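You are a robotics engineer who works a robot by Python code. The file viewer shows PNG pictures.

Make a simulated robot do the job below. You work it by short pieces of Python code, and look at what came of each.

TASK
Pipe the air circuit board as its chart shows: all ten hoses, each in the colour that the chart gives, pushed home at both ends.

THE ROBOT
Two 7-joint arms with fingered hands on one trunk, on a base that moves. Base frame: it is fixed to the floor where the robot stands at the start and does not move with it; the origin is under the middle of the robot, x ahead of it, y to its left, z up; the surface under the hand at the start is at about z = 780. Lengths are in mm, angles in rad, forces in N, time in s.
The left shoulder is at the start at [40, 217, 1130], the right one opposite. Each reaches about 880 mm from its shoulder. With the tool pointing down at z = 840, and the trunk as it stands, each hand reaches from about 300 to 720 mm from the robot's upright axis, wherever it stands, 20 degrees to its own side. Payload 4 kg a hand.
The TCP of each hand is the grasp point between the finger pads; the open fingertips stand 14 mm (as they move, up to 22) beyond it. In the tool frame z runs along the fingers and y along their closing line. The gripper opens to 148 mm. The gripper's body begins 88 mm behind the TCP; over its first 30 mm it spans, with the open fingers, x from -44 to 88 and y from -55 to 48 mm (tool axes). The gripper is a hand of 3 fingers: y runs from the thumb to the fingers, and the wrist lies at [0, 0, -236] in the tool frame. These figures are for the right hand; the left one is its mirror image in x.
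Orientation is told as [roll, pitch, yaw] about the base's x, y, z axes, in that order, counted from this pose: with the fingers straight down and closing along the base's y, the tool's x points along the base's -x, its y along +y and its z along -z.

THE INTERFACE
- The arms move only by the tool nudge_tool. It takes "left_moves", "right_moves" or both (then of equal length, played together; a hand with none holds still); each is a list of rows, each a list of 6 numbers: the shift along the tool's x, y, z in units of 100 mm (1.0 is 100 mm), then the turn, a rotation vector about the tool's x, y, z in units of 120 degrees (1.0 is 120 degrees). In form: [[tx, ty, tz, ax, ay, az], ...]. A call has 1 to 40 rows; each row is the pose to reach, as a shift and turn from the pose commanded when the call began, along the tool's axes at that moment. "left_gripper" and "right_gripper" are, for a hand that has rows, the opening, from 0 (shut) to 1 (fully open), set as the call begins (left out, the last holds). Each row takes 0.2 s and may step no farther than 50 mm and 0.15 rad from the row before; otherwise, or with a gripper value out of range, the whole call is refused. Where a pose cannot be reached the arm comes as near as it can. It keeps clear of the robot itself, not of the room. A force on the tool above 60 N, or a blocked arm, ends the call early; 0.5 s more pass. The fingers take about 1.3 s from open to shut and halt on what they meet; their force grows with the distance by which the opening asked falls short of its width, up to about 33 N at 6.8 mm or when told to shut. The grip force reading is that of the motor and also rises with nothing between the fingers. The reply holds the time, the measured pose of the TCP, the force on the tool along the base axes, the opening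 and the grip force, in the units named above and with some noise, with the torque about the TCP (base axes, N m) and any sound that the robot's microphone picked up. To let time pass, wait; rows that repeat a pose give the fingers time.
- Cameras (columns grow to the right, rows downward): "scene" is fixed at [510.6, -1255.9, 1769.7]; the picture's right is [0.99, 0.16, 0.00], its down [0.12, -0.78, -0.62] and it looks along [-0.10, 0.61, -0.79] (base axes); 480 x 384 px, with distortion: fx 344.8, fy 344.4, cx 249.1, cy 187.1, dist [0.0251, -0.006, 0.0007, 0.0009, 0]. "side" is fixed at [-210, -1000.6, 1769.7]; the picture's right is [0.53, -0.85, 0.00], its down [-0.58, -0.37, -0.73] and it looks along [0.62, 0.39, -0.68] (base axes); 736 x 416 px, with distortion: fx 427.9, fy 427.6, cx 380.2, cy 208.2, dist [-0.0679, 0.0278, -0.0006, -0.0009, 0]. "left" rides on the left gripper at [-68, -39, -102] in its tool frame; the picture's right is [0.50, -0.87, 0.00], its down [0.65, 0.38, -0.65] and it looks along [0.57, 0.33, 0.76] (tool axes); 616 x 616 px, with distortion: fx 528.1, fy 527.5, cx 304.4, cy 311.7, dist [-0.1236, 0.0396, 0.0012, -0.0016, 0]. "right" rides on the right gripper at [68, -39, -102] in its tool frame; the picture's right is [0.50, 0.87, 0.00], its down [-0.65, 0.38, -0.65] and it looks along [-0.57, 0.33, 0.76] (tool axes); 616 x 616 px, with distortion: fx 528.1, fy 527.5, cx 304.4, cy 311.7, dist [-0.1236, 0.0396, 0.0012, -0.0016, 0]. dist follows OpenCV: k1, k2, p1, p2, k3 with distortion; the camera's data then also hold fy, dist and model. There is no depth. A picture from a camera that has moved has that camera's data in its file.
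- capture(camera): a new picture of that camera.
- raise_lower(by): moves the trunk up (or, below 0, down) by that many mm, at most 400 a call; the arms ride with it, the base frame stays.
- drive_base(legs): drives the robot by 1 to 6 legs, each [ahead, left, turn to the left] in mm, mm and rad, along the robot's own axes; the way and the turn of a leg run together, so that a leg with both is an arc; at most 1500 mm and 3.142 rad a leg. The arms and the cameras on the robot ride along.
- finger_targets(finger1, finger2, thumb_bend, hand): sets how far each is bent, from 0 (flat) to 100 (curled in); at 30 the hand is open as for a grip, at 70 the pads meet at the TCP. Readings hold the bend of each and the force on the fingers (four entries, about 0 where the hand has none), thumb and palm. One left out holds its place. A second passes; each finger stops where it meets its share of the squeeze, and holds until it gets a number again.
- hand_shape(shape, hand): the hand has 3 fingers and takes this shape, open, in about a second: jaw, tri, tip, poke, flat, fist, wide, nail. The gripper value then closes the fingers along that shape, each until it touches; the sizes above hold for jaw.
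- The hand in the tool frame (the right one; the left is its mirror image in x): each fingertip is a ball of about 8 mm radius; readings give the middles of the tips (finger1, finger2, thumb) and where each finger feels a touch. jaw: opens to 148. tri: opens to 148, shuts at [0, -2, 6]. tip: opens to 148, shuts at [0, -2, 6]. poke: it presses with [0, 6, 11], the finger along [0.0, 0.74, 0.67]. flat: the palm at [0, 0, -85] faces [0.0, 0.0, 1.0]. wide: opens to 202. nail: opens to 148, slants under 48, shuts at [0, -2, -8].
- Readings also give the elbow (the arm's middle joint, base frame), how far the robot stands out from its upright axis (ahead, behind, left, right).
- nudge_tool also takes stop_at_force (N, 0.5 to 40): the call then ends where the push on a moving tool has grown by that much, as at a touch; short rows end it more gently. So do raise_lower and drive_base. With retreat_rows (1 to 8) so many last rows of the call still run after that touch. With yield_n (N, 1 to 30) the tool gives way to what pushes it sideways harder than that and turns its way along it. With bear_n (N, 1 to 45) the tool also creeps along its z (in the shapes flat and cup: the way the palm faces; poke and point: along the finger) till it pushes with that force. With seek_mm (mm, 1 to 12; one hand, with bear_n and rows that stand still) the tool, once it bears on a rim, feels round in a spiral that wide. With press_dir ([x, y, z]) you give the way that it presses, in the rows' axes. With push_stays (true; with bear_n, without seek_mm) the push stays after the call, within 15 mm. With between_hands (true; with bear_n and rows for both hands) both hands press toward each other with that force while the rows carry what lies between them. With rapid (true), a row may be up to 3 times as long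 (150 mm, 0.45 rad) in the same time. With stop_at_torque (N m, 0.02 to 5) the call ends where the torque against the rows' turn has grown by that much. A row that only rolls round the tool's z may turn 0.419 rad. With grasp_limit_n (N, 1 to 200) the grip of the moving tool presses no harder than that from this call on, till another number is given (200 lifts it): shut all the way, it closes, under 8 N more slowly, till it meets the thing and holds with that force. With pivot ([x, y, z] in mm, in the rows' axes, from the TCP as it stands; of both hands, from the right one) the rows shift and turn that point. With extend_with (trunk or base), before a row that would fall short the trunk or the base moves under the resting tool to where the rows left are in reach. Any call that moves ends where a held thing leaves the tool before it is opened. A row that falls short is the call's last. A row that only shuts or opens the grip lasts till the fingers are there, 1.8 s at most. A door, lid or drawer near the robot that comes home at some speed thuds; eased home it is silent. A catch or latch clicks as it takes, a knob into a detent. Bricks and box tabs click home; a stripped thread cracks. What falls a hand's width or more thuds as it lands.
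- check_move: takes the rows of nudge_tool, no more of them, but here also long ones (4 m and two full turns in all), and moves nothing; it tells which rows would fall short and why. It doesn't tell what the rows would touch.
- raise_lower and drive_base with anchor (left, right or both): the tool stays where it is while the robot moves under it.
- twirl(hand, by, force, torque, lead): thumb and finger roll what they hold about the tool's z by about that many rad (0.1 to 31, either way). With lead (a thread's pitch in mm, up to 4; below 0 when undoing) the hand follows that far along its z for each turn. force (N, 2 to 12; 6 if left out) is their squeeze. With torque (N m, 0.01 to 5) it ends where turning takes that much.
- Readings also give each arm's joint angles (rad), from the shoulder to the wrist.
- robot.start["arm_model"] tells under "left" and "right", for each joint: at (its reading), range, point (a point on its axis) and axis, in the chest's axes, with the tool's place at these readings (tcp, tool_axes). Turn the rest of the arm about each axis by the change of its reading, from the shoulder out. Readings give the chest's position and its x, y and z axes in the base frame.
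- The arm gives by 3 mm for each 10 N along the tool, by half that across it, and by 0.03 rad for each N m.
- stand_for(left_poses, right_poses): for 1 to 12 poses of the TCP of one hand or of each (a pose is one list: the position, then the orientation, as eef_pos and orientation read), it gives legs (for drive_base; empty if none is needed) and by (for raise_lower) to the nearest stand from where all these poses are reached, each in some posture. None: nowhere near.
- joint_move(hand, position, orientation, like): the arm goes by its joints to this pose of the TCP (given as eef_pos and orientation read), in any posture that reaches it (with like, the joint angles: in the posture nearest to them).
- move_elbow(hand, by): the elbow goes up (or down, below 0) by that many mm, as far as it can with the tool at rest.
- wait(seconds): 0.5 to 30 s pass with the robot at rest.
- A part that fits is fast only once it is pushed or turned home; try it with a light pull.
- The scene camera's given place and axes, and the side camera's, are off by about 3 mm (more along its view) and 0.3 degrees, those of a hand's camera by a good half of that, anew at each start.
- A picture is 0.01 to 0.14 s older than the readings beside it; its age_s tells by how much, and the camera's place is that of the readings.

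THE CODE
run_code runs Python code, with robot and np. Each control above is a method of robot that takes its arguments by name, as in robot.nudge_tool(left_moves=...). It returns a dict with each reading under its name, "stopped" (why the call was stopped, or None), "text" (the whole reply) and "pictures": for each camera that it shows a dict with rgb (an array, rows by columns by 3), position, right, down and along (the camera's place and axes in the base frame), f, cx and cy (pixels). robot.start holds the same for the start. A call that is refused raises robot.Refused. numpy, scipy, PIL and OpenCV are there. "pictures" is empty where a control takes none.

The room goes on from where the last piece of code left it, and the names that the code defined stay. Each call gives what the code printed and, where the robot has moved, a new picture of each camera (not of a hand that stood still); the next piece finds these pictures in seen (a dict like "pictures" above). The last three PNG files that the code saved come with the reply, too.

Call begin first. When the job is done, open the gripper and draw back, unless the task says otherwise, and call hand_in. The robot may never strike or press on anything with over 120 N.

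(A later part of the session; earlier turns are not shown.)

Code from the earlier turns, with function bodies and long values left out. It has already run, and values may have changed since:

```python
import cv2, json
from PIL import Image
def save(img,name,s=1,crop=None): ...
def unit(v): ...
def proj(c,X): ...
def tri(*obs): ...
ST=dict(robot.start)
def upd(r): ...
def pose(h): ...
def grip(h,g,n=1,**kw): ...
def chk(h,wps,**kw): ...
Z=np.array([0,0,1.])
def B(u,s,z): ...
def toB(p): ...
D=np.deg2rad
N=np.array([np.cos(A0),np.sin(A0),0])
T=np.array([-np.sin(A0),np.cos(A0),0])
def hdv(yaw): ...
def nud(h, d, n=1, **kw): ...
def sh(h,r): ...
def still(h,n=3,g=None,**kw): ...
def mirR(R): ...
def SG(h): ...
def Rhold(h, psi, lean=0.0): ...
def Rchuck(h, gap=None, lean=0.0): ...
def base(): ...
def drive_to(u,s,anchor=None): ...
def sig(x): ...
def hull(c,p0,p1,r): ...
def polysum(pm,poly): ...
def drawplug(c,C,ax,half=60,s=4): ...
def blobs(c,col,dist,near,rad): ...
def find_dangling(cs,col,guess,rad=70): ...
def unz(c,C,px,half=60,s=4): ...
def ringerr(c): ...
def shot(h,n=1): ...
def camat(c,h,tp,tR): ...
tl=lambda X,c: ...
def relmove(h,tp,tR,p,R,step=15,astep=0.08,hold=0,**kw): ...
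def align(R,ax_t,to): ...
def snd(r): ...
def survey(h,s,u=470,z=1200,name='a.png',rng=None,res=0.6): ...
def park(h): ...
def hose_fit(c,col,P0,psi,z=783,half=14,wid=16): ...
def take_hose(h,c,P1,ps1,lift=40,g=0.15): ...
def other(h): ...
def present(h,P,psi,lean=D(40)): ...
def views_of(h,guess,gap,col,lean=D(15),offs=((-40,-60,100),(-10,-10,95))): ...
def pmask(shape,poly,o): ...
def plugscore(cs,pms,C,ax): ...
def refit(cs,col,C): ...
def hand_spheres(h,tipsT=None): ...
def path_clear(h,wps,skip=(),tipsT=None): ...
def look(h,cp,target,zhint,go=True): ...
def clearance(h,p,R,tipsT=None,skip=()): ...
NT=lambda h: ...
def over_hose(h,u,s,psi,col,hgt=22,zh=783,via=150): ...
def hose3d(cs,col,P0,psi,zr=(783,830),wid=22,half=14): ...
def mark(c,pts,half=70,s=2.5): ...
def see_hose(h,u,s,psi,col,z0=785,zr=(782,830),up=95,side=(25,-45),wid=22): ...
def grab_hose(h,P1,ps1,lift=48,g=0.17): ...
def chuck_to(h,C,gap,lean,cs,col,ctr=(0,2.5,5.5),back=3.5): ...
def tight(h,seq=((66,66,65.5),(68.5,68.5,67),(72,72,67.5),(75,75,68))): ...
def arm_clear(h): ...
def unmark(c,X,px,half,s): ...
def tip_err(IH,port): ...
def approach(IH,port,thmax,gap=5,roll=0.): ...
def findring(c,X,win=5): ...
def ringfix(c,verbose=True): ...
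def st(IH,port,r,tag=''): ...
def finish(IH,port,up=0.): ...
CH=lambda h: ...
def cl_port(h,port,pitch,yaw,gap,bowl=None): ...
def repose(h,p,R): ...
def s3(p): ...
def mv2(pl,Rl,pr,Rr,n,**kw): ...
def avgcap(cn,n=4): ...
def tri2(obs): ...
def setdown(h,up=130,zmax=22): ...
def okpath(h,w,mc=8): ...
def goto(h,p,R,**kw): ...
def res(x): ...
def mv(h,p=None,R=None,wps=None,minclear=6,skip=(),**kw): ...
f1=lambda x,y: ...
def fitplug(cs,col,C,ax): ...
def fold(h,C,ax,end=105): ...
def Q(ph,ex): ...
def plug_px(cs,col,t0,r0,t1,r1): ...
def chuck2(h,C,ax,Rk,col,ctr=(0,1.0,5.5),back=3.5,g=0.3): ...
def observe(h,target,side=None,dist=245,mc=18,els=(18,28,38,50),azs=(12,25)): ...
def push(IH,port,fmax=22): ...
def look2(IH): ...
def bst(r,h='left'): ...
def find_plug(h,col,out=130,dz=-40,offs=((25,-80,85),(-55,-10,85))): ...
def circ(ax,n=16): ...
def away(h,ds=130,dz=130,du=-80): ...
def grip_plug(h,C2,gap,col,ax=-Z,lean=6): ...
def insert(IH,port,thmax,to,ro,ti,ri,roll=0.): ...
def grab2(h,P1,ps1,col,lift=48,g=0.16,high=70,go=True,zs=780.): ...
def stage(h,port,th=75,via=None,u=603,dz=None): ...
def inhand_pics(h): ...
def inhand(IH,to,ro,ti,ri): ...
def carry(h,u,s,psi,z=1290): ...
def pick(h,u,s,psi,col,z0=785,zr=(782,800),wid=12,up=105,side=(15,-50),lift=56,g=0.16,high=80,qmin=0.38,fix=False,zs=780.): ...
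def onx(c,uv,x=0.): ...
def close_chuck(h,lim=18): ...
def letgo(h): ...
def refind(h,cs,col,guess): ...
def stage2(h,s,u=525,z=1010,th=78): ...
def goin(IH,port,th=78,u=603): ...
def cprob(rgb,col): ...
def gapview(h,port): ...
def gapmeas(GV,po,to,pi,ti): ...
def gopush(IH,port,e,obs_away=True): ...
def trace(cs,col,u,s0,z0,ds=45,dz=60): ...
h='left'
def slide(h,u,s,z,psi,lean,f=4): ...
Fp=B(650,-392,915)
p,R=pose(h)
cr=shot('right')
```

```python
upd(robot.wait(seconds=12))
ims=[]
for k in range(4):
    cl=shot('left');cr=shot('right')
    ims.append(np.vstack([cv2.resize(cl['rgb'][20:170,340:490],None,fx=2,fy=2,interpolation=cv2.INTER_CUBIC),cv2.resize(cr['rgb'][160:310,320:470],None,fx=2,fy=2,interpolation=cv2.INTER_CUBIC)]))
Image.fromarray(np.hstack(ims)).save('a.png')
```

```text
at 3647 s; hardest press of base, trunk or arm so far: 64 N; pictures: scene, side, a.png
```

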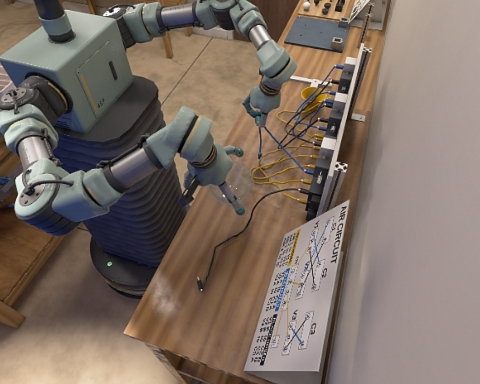

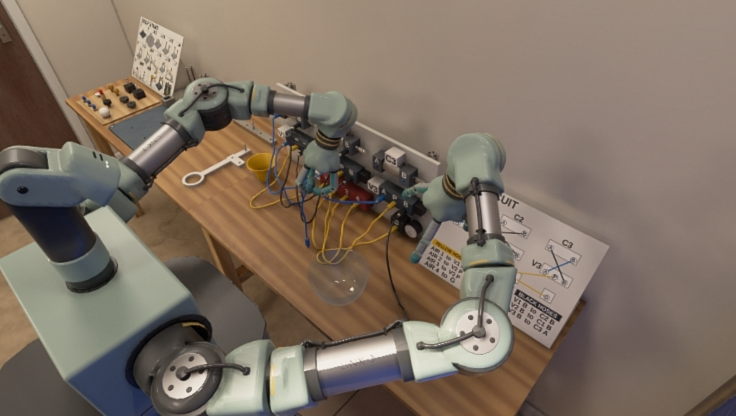

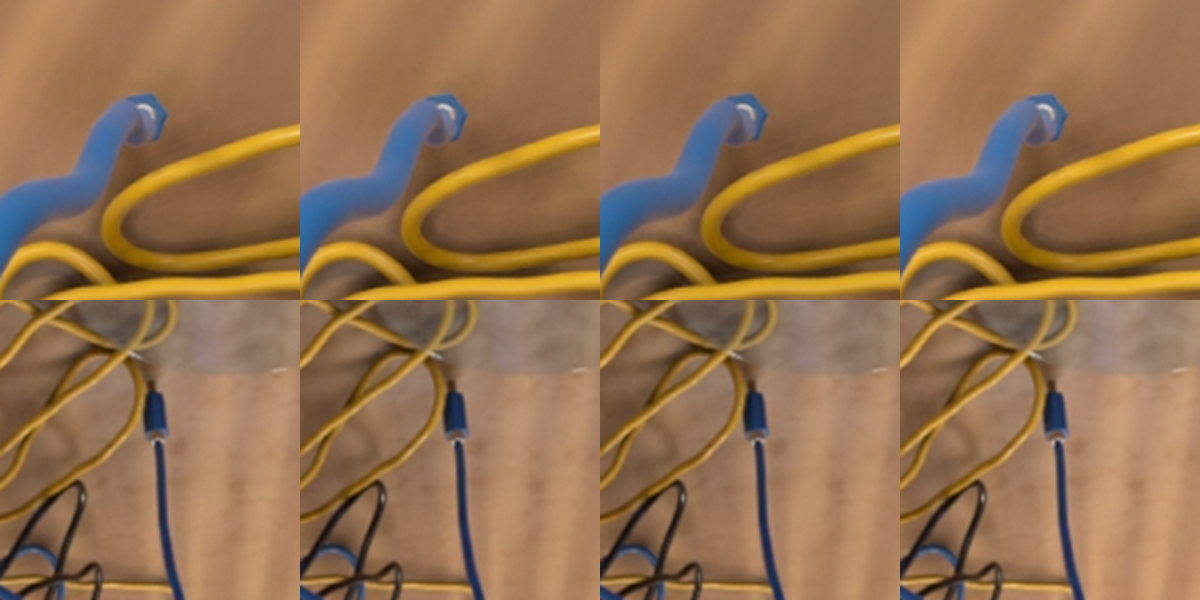

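```python
X,e=tri((cl,(413,80)),(cr,(396,201)));print(toB(X),e)
slide(h,455,-325,1015,-25,-15,f=4) and slide(h,437,-325,975,-25,-10,f=4)
upd(robot.wait(seconds=0.5))
cr=shot('right');save(cr['rgb'],'a.png');print(np.linalg.norm(pose(h)[0]-Fp))
```

```text
[ 465.804 -274.22   779.226] [2.04, 2.04]
[ 455. -326. 1015.] None [-0.4  0.   0.4]
[ 437. -323.  974.] None [-0.1  0.3  0. ]
231.90905317901255
at 3652 s; hardest press of base, trunk or arm so far: 64 N; pictures: scene, left, side, a.png
```

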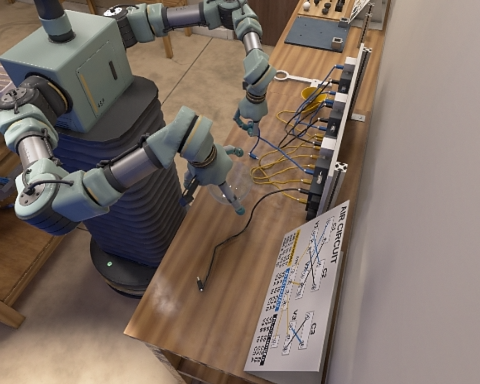

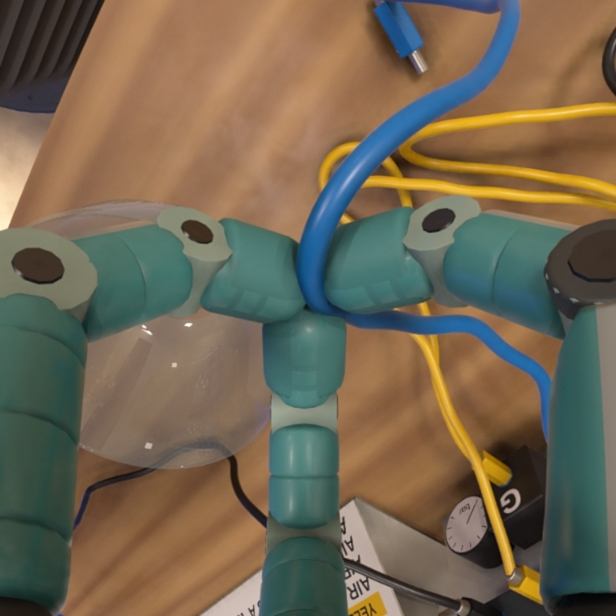

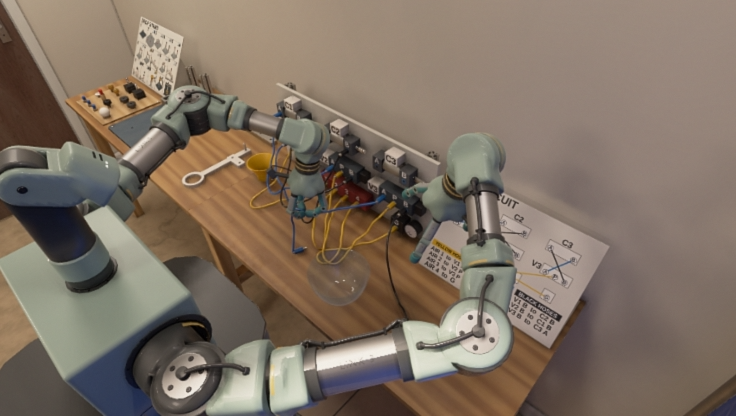

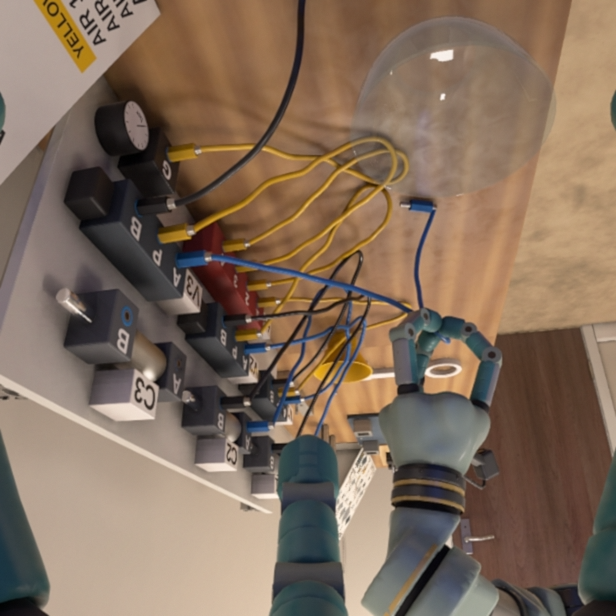

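```python
slide(h,432,-322,910,-25,-3,f=4) and slide(h,432,-318,850,-25,0,f=4)
upd(robot.wait(seconds=0.5))
cr=shot('right');save(cr['rgb'],'a.png');print(np.linalg.norm(pose(h)[0]-Fp))
```

```text
[ 432. -323.  910.] None [-0.   0.3 -0.6]
[ 434. -319.  851.] None [-0.3 -0.1  0.6]
237.6696223518457
at 3659 s; hardest press of base, trunk or arm so far: 64 N; pictures: scene, left, side, a.png
```

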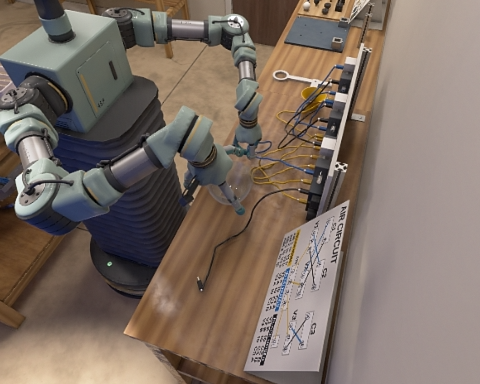

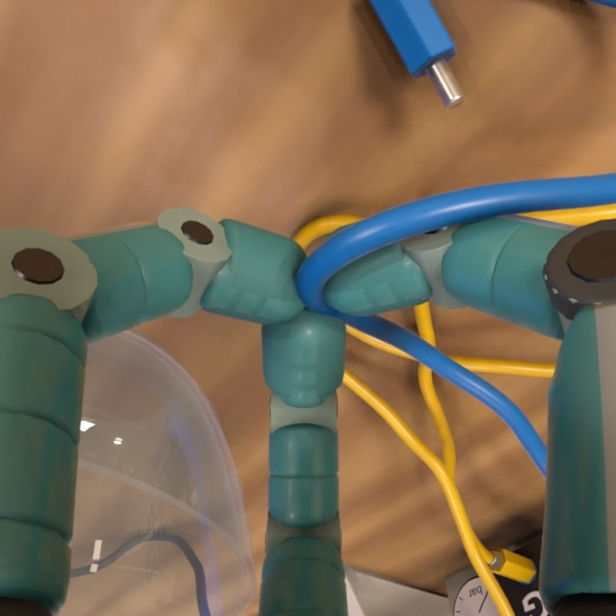

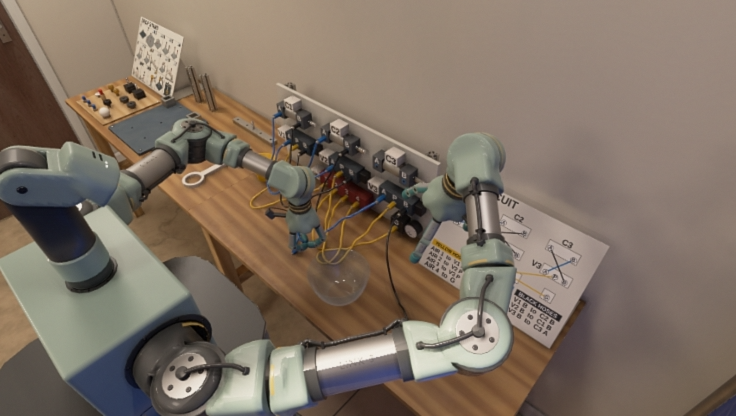

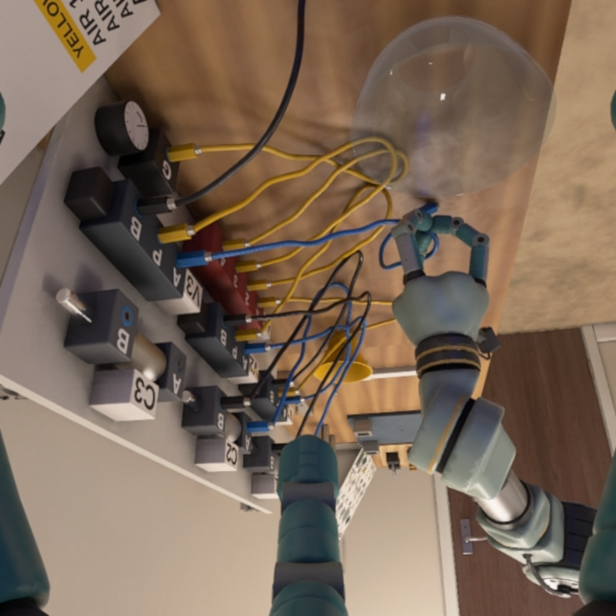

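```python
nud(h,-18*Z+6*N,3,stop_at_force=3)
grip(h,0.2,5);upd(robot.wait(seconds=0.5))
nud(h,48*Z,8);cl=shot('left');save(cl['rgb'],'b.png')
nud(h,110*Z,6)
mv(h,B(430,-250,1100),Rhold(h,D(-25),D(20)))
c=survey('left',-260,u=450,z=1200,rng=(-560,60),res=0.5)
```

```text
at 3677 s; hardest press of base, trunk or arm so far: 64 N; pictures: scene, left, side, b.png, a.png
```

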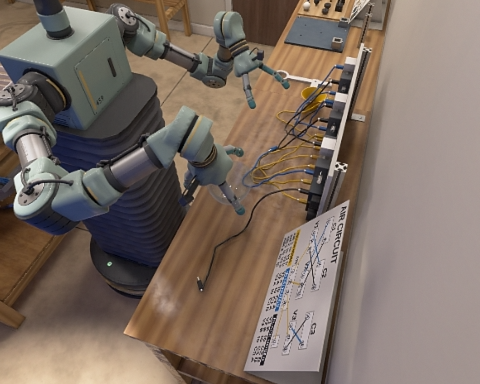

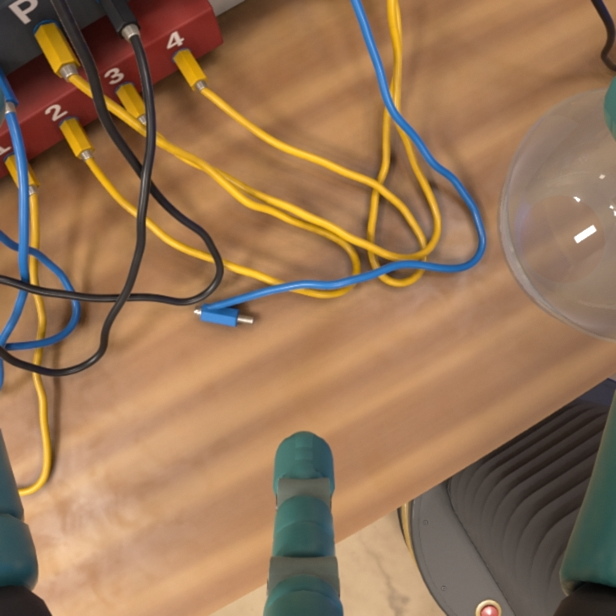

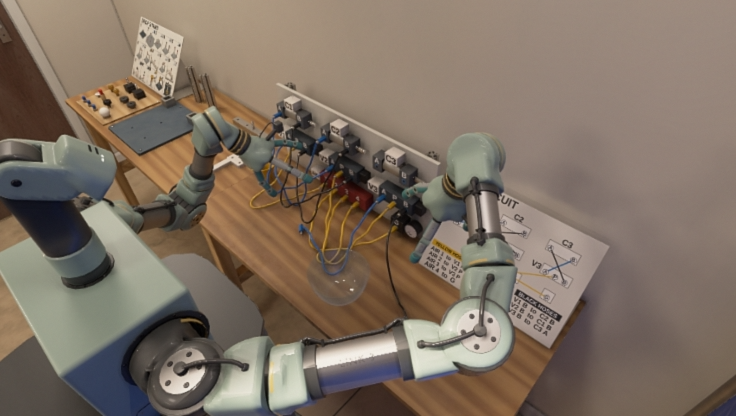

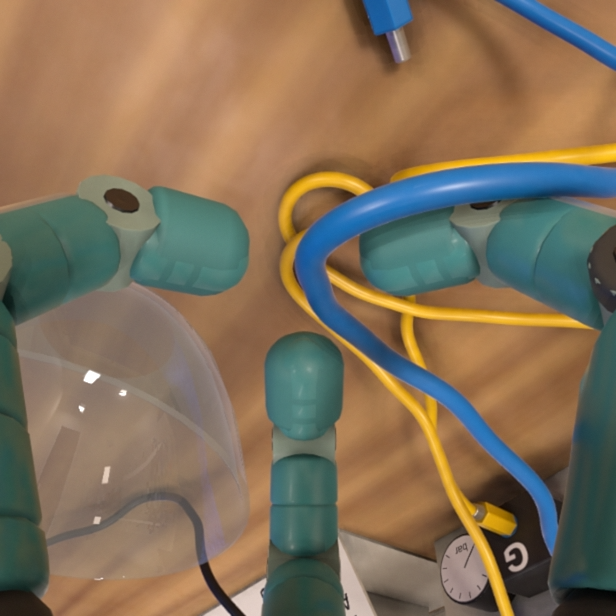

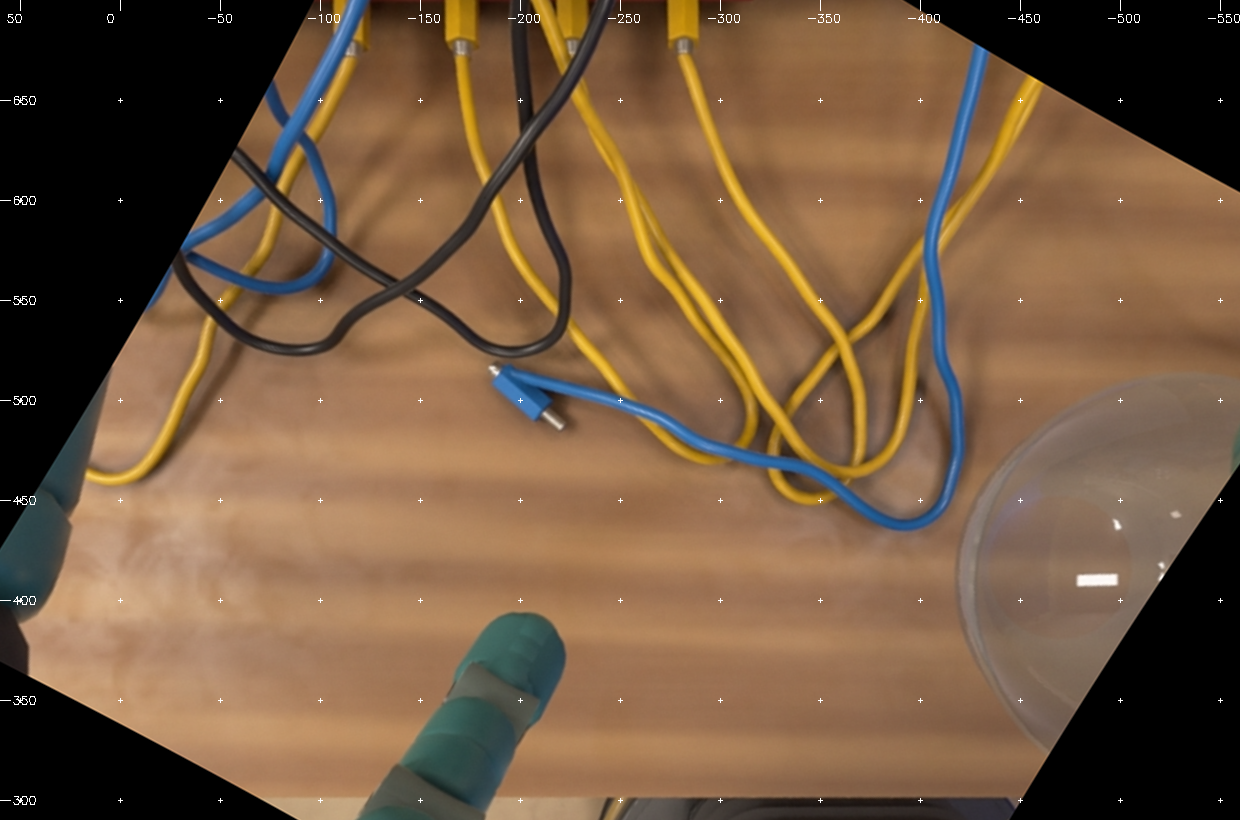

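```python
goto('left',B(430,-20,1120),Rchuck('left',D(-100),D(15)))
goto('right',B(440,-480,1080),Rhold('right',D(75),D(10)))
drive_to(-62,-340)
Rg=Rhold('right',D(72));Pg=B(472,-305,795);css=[]
upd(robot.hand_shape(shape='nail',hand='right'))
for d in (70,-5):
    mv('right',Pg+125*Z+Rg[:,1]*d-hdv(D(72))[0]*35,Rg,hold=2);css.append(shot('right'))
Image.fromarray(np.hstack([c['rgb'] for c in css])).save('a.png')
def trace_s(cs,col,s,u0,z0,du=30,dz=25):
    pms=[cv2.GaussianBlur(cprob(c['rgb'],col),(0,0),2.5) for c in cs]
    U,Zz=np.meshgrid(np.arange(u0-du,u0+du,1.),np.arange(max(780,z0-dz),z0+dz,1.))
    P=np.array([B(u,s,z) for u,z in zip(U.ravel(),Zz.ravel())]);sc=np.ones(len(P))
    for c,pm in zip(cs,pms):
        uv=proj(c,P).reshape(-1,2);x=np.clip(uv[:,0].round().astype(int),0,615);y=np.clip(uv[:,1].round().astype(int),0,615);sc*=pm[y,x]*(uv.min(1)>=0)*(uv.max(1)<616)
    out=[]
    for k in range(3):
        i=np.argmax(sc)
        if sc[i]<0.4: break
        m=(np.abs(U.ravel()-U.ravel()[i])<8)&(np.abs(Zz.ravel()-Zz.ravel()[i])<22);w=sc*m
        out.append((round(float(w@U.ravel()/w.sum())),round(float(w@Zz.ravel()/w.sum()))));sc[m]=0
    return out
for s in (-240,-260,-280,-295,-310,-325,-340,-360):
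    print(s,'b',trace_s(css,'b',s,478,805,40),'y',trace_s(css,'y',s,478,800,40))
```

```text
base (array([ -59.241, -335.26 ]), np.float64(0.0115458027728772)) None
-240 b [(496, 819), (499, 805)] y [(514, 806), (508, 799)]
-260 b [(491, 818)] y [(499, 819)]
-280 b [(480, 822)] y []
-295 b [(473, 821)] y [(472, 785)]
-310 b [(469, 818)] y [(513, 799), (483, 783), (507, 790)]
-325 b [(467, 814)] y [(485, 804), (495, 811), (484, 784)]
-340 b [(464, 809)] y [(476, 814), (452, 794), (474, 796)]
-360 b [] y []
at 3693 s; hardest press of base, trunk or arm so far: 64 N; pictures: scene, right, left, side, a.png
```

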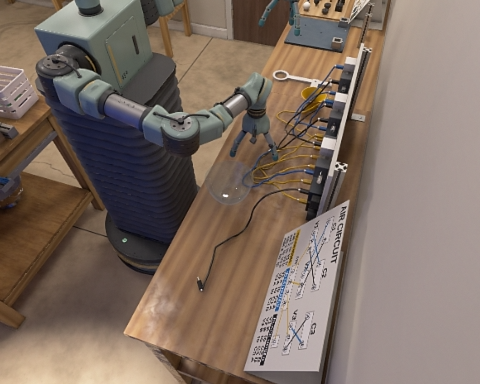

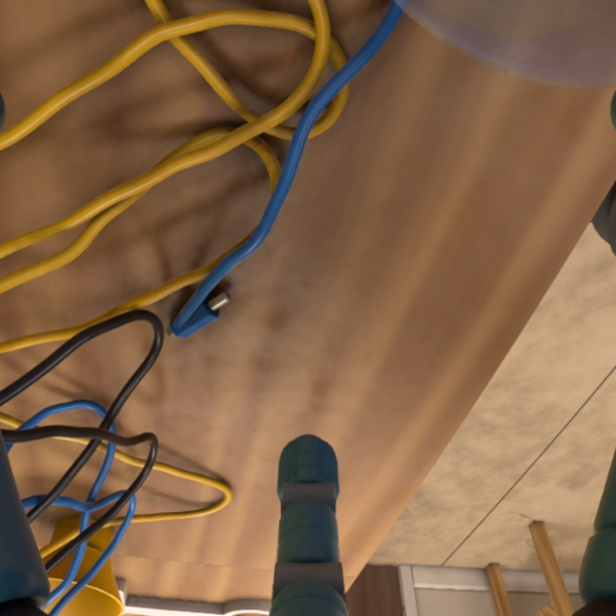

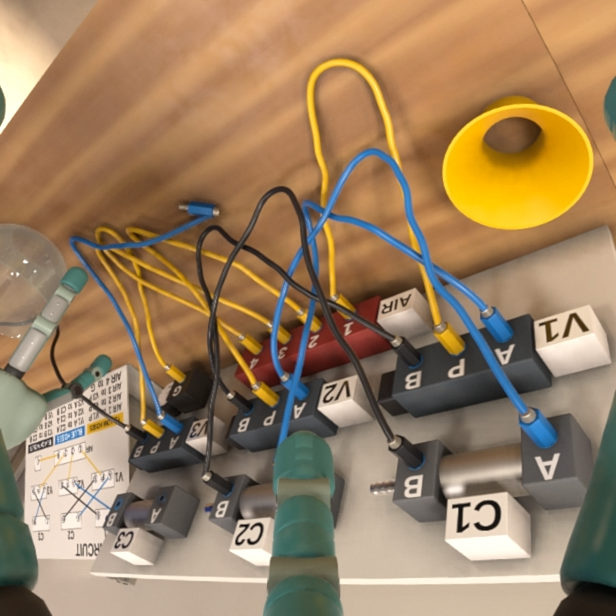

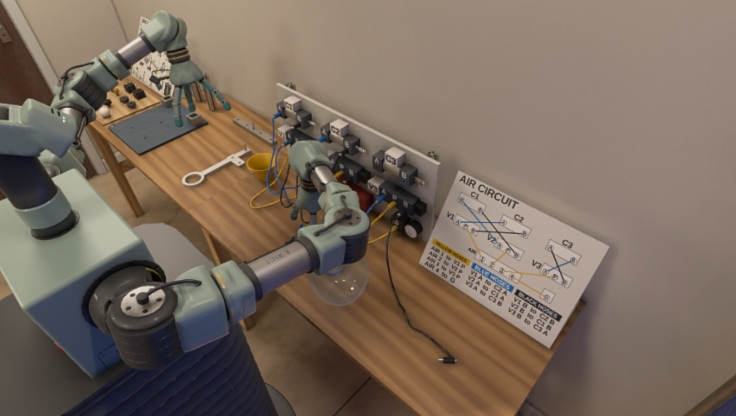

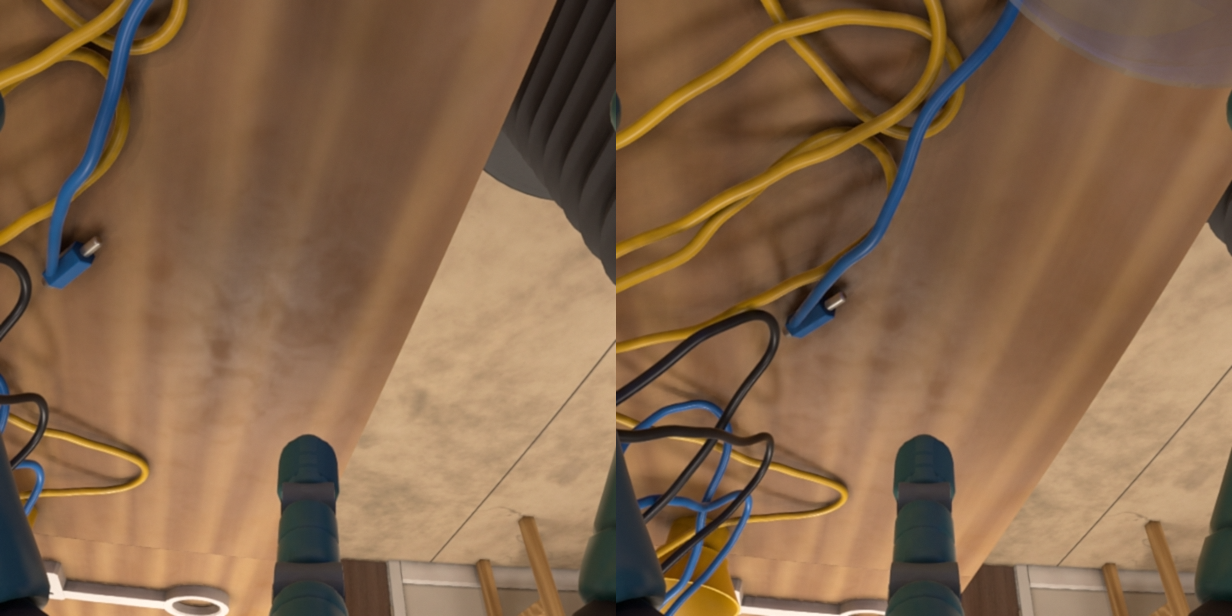

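```python
P1,ps1,pit,q=hose3d(css,'b',B(470,-304,819),D(76),(810,828),8);print(toB(P1),np.rad2deg(ps1),np.rad2deg(pit),q)
P1=B(470,-304,820) if abs(P1[2]-819)>4 else P1+1.0*Z
ok=grab2('right',P1,D(76),'b',lift=56,g=0.16,high=70);print(ok)
```

```text
[ 470.911 -304.227  821.948] 75.6790517848228 11.859935221439782 0.5859567170032227
fine [ 0.8 -0.2 -0. ] 0.8 air
shut w 0.0 [73.0, 73.0, 63.0] z 816.8
lifted w 0.0 [74.0, 73.0, 63.0] None [] HELD
True
at 3704 s; hardest press of base, trunk or arm so far: 64 N; pictures: scene, right, side, b.png
```

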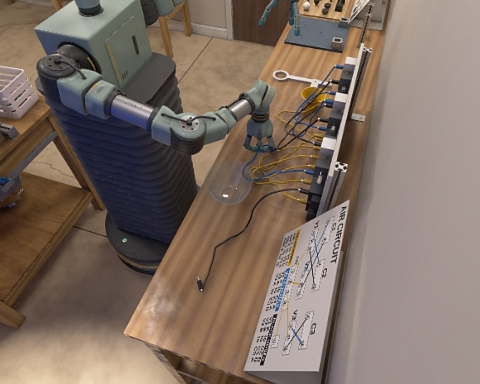

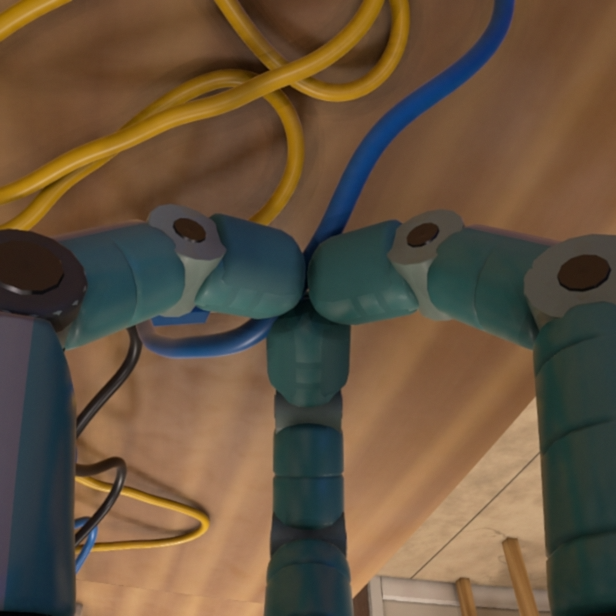

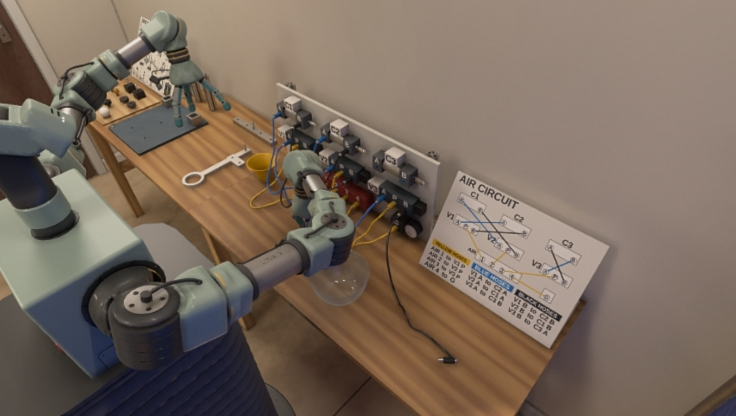

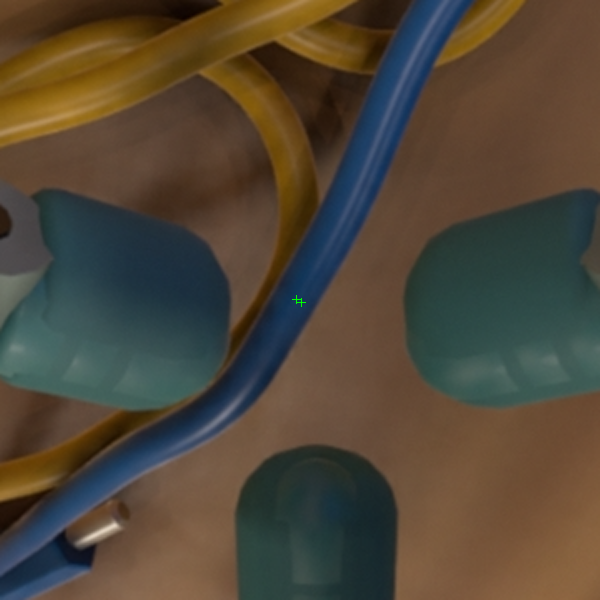

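```python
p,R=pose('right');mv('right',p+50*Z-35*N,R,step=12)
present('right',B(440,-330,1010),D(88))
upd(robot.wait(seconds=1.5))
cs,C,C2,ax,gap=find_plug('left','b',out=120,dz=-30)
```

```text
no candidate [[], [array([399.859, 377.386])]]
plug [ 443.4 -209.9  980.7] q 0
free fit [ 430.7 -211.6  978.4] [ 0.473 -0.371 -0.799] 0.07 gap -86 out 119
at 3718 s; hardest press of base, trunk or arm so far: 64 N; pictures: scene, right, left, side, a.png
```

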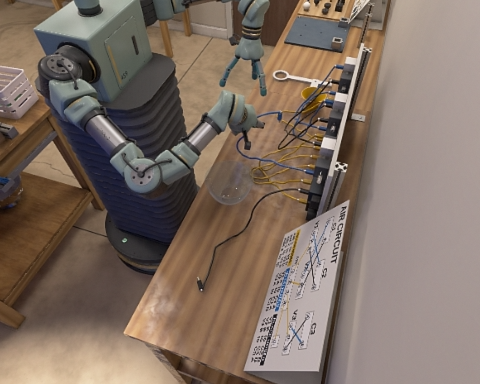

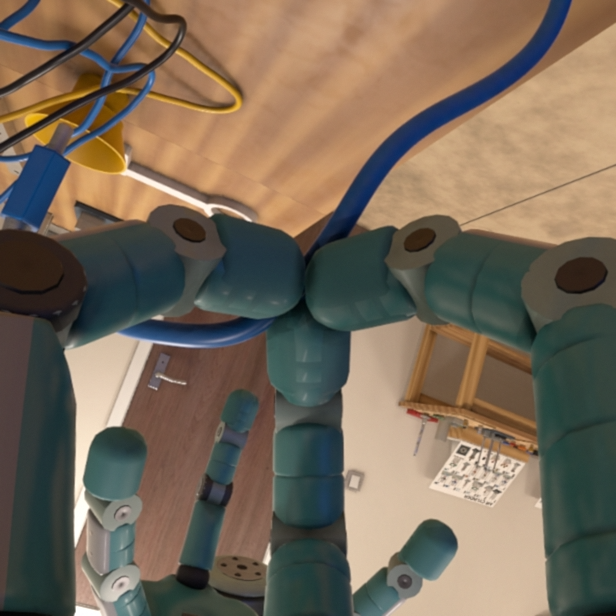

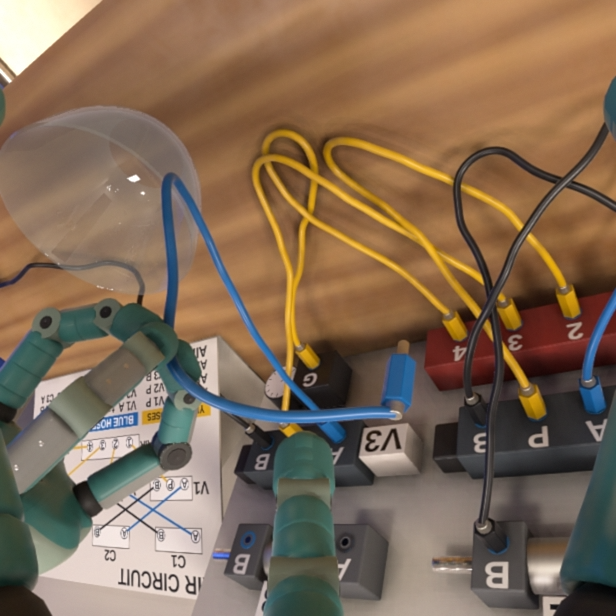

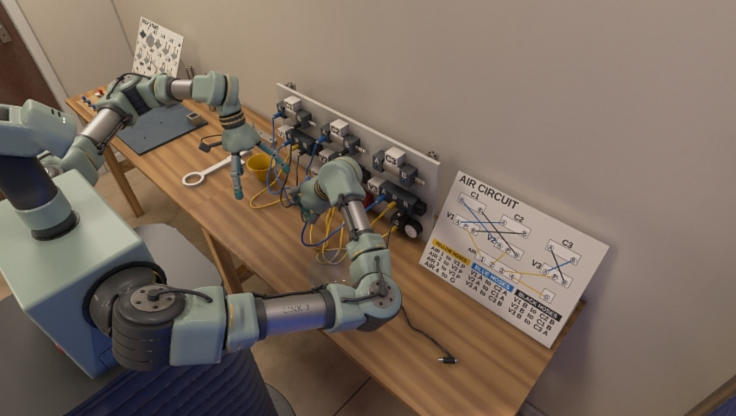

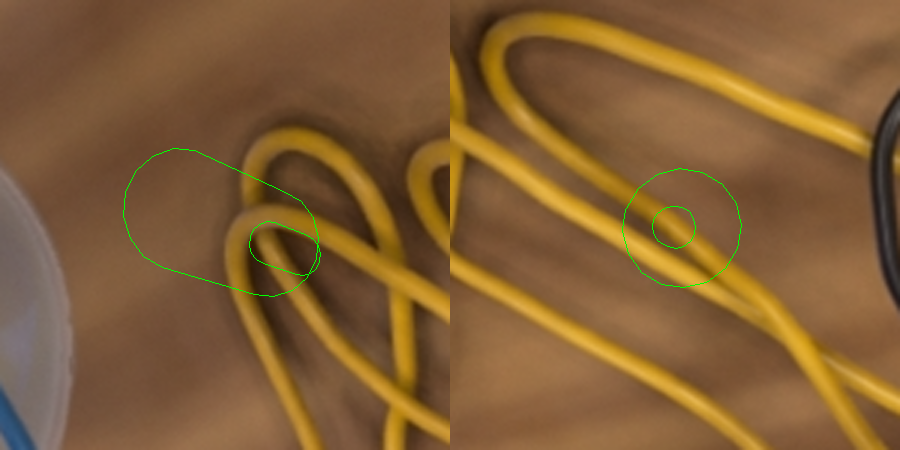

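```python
cr=shot('right');X,e=tri((cs[1],(399,380)),(cr,(36,185)));print(toB(X),e)
po,Ro=pose('right');loc=Ro.T@(X-po)
p,R=pose('left');mv('left',p+40*Z+50*T,R)
present('right',B(440,-320,1010),D(115))
upd(robot.wait(seconds=2))
po,Ro=pose('right');guess=po+Ro@loc;print(toB(guess))
d=po-guess;gap=np.arctan2(d@T,d@N);print(np.rad2deg(gap))
cs,C=views_of('left',guess,gap,'b',offs=((25,-80,85),(-55,-10,85)))
C2,ax,gap=refind('left',cs,'b',guess)
```

```text
[ 523.684 -247.963  992.184] [0.4, 0.4]
[ 478.281 -205.588  994.254]
-107.8372826495807
plug [ 492.  -212.3  995.5] q 0.78
[ 492.012 -212.344  995.471] 0.7837809145611518
free fit [ 492.  -212.5  995.5] [ 0.037 -0.081 -0.996] 0.82 gap -116 out 119
at 3727 s; hardest press of base, trunk or arm so far: 64 N; pictures: scene, right, left, side, a.png
```

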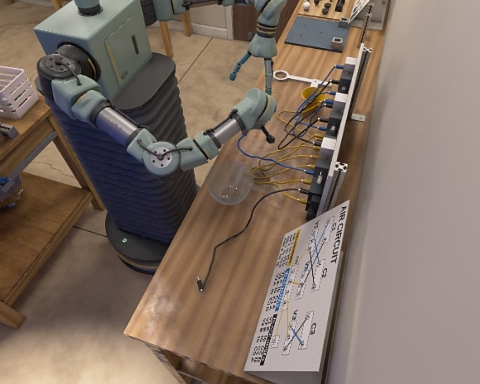

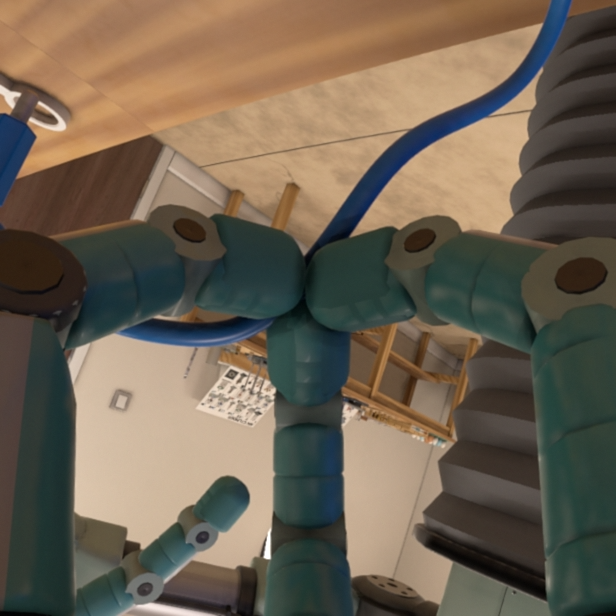

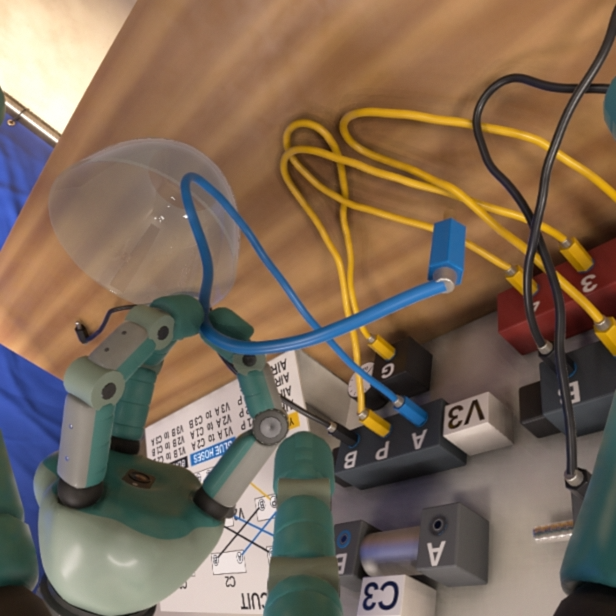

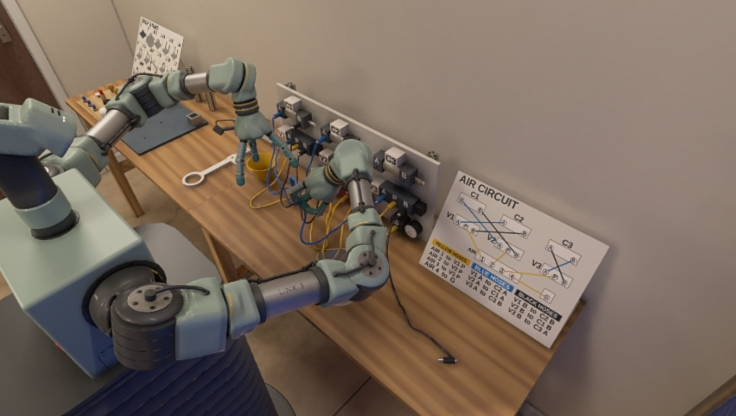

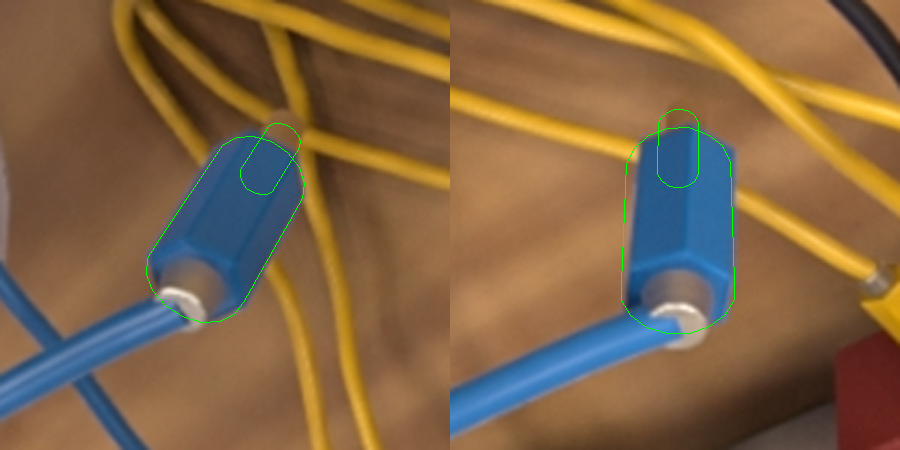

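```python
ok=grip_plug('left',C2,gap-D(4),'b',lean=8);print(ok)
assert ok
mv('right',B(400,-560,1130),Rhold('right',D(85),D(20)))
p,R=pose('left');mv('left',B(505,-300,1050),R,step=15)
drive_to(-62,-540,anchor='left')
stage('left','C3B',th=75,via=-370)
ok=observe('right',pose('left')[0]+10*N,els=(24,34,45))
IH=inhand_pics('left')
```

```text
near shift [0.3 0.3] 0.79
4 [4.2, 4.0, 0.1, 0.0, 3.3, 0.0] 11.2
[15.7, 15.3, 0.1, 0.0, 15.2, 0.1] [[-9.9, 5.5, 5.2], [10.2, 5.4, 5.3], [0.0, -11.7, 5.0]] 10.8
held 10.8 [15.7, 15.3, 0.1, 0.0, 15.2, 0.0]
True
base (array([ -69.28 , -539.753]), np.float64(0.009545802772877199)) None
wrist [ 374. -463. 1101.] elbow [ 276. -202. 1059.] {'table': 224, 'funnel': 372, 'bowl': 168, 'post1': 920, 'post2': 1046, 'sock1': 822, 'sock2': 1045} [1.061, 0.407, -1.265, 1.857, 0.387, -1.676, -1.325]
observer el 24 az 12 [ 589. -570. 1079.]
wrist [ 568. -668. 1294.] elbow [ 333. -816. 1232.] {'table': 397, 'funnel': 789, 'bowl': 382, 'post1': 1327, 'post2': 1463, 'sock1': 1284, 'sock2': 1514} [1.571, 0.248, -1.246, 0.956, 2.197, -1.784, -1.145]
at 3767 s; hardest press of base, trunk or arm so far: 64 N; pictures: scene, right, left, side, c.png, b.png, a.png
```

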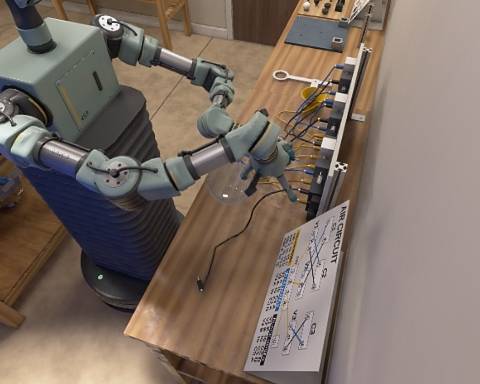

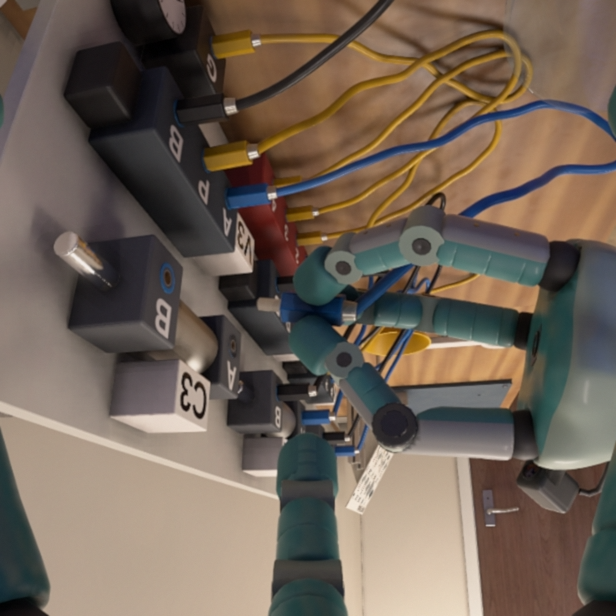

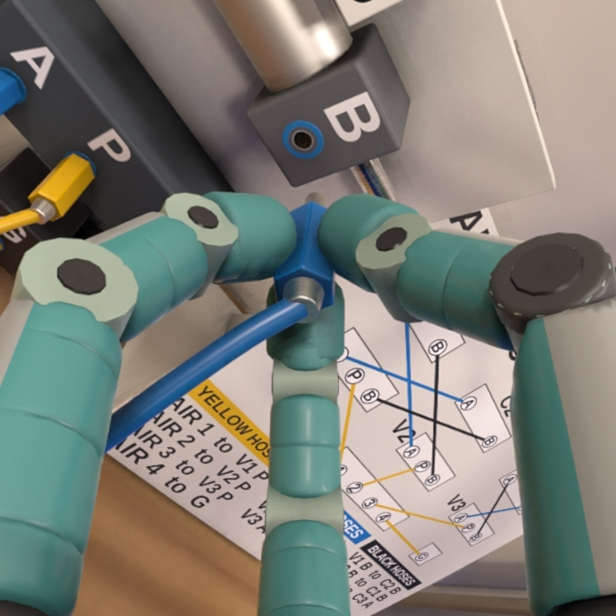

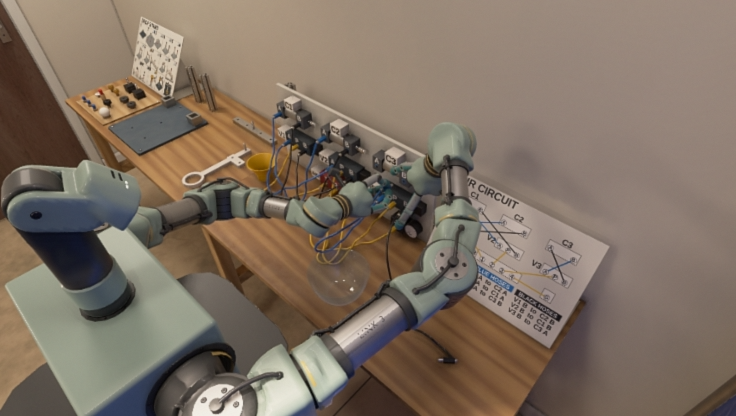

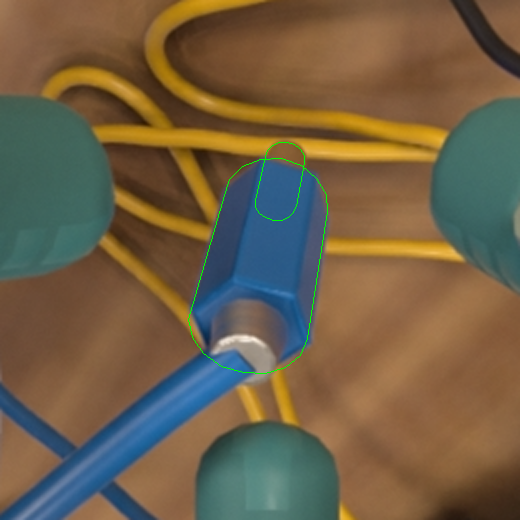

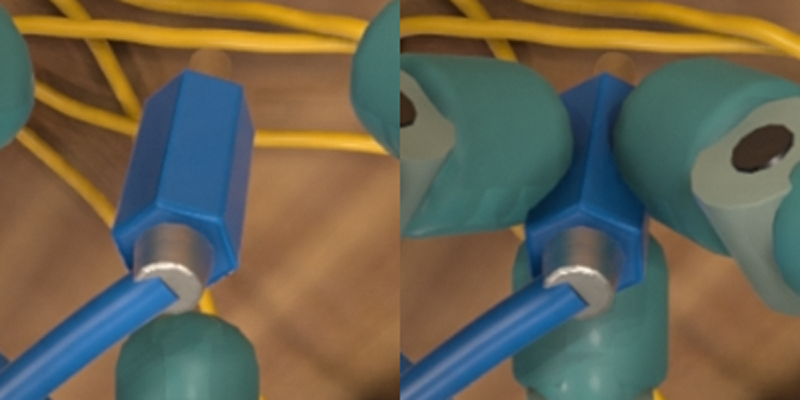

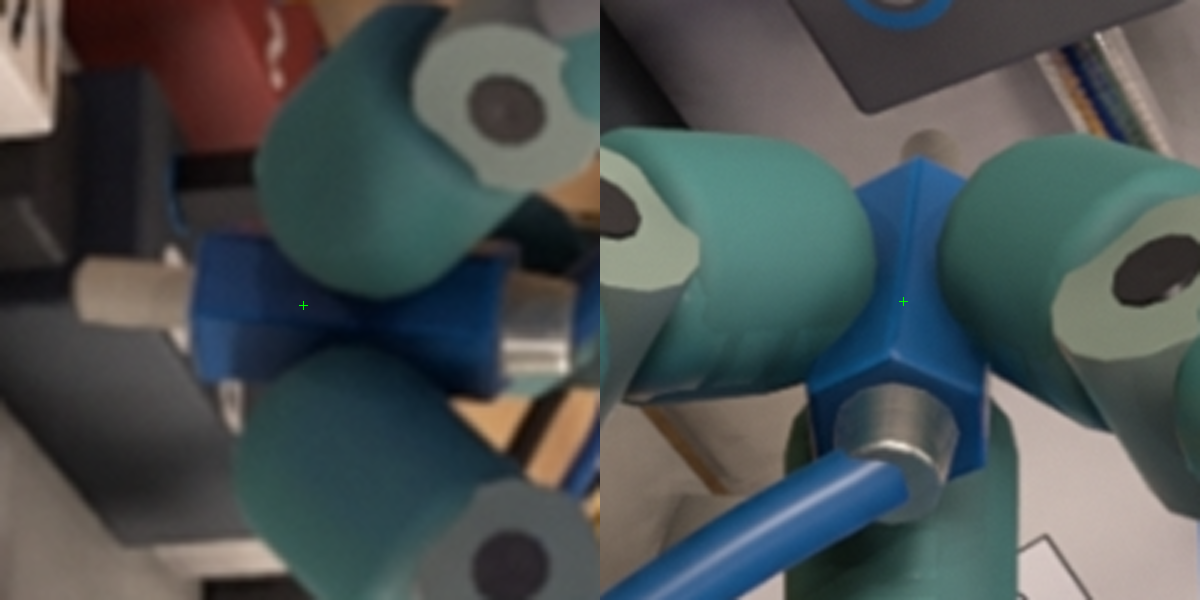

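```python
print(toB(ST['left_ft_force']))
inhand(IH,(79,289),(574,331),(930,152),(892,482))
approach(IH,'C3B',D(88));print(toB(ST['left_ft_force']))
GV=gapview('left','C3B')
```

```text
[0.263 0.247 0.5  ]
  right ['C3B'] shift [ 1.  -0.6 -0.1] rms 0.16
  left ['C3B'] shift [-1.  -1.3 -0.7] rms 0.16
tip [-0.2 -3.3 35.9] rear [ -0.2   0.8 -11.2] len 47.2 err 0.12 0.05 ax [ 0.001 -0.086  0.996]
plug pitch down 0.0 clear ('board', 24.7) ('board', 7.7)
  left ['C3B'] shift [-0.8 -2.2 -0.3] rms 0.13
tip-port [-5.  -1.6  0.4]
  left ['C3B'] shift [-1.  -2.4 -0.5] rms 0.14
tip-port [-5.1 -0.1 -0.1]
wrist [ 409. -462. 1036.] elbow [ 278. -215. 1047.] {'table': 211, 'funnel': 374, 'bowl': 118, 'post1': 931, 'post2': 1057, 'sock1': 831, 'sock2': 1054} [1.04, 0.375, -1.375, 1.621, 0.0, -1.41, -1.211]
[-0.05   0.296 -0.6  ]
at 3771 s; hardest press of base, trunk or arm so far: 64 N; pictures: scene, left, side, a.png
```

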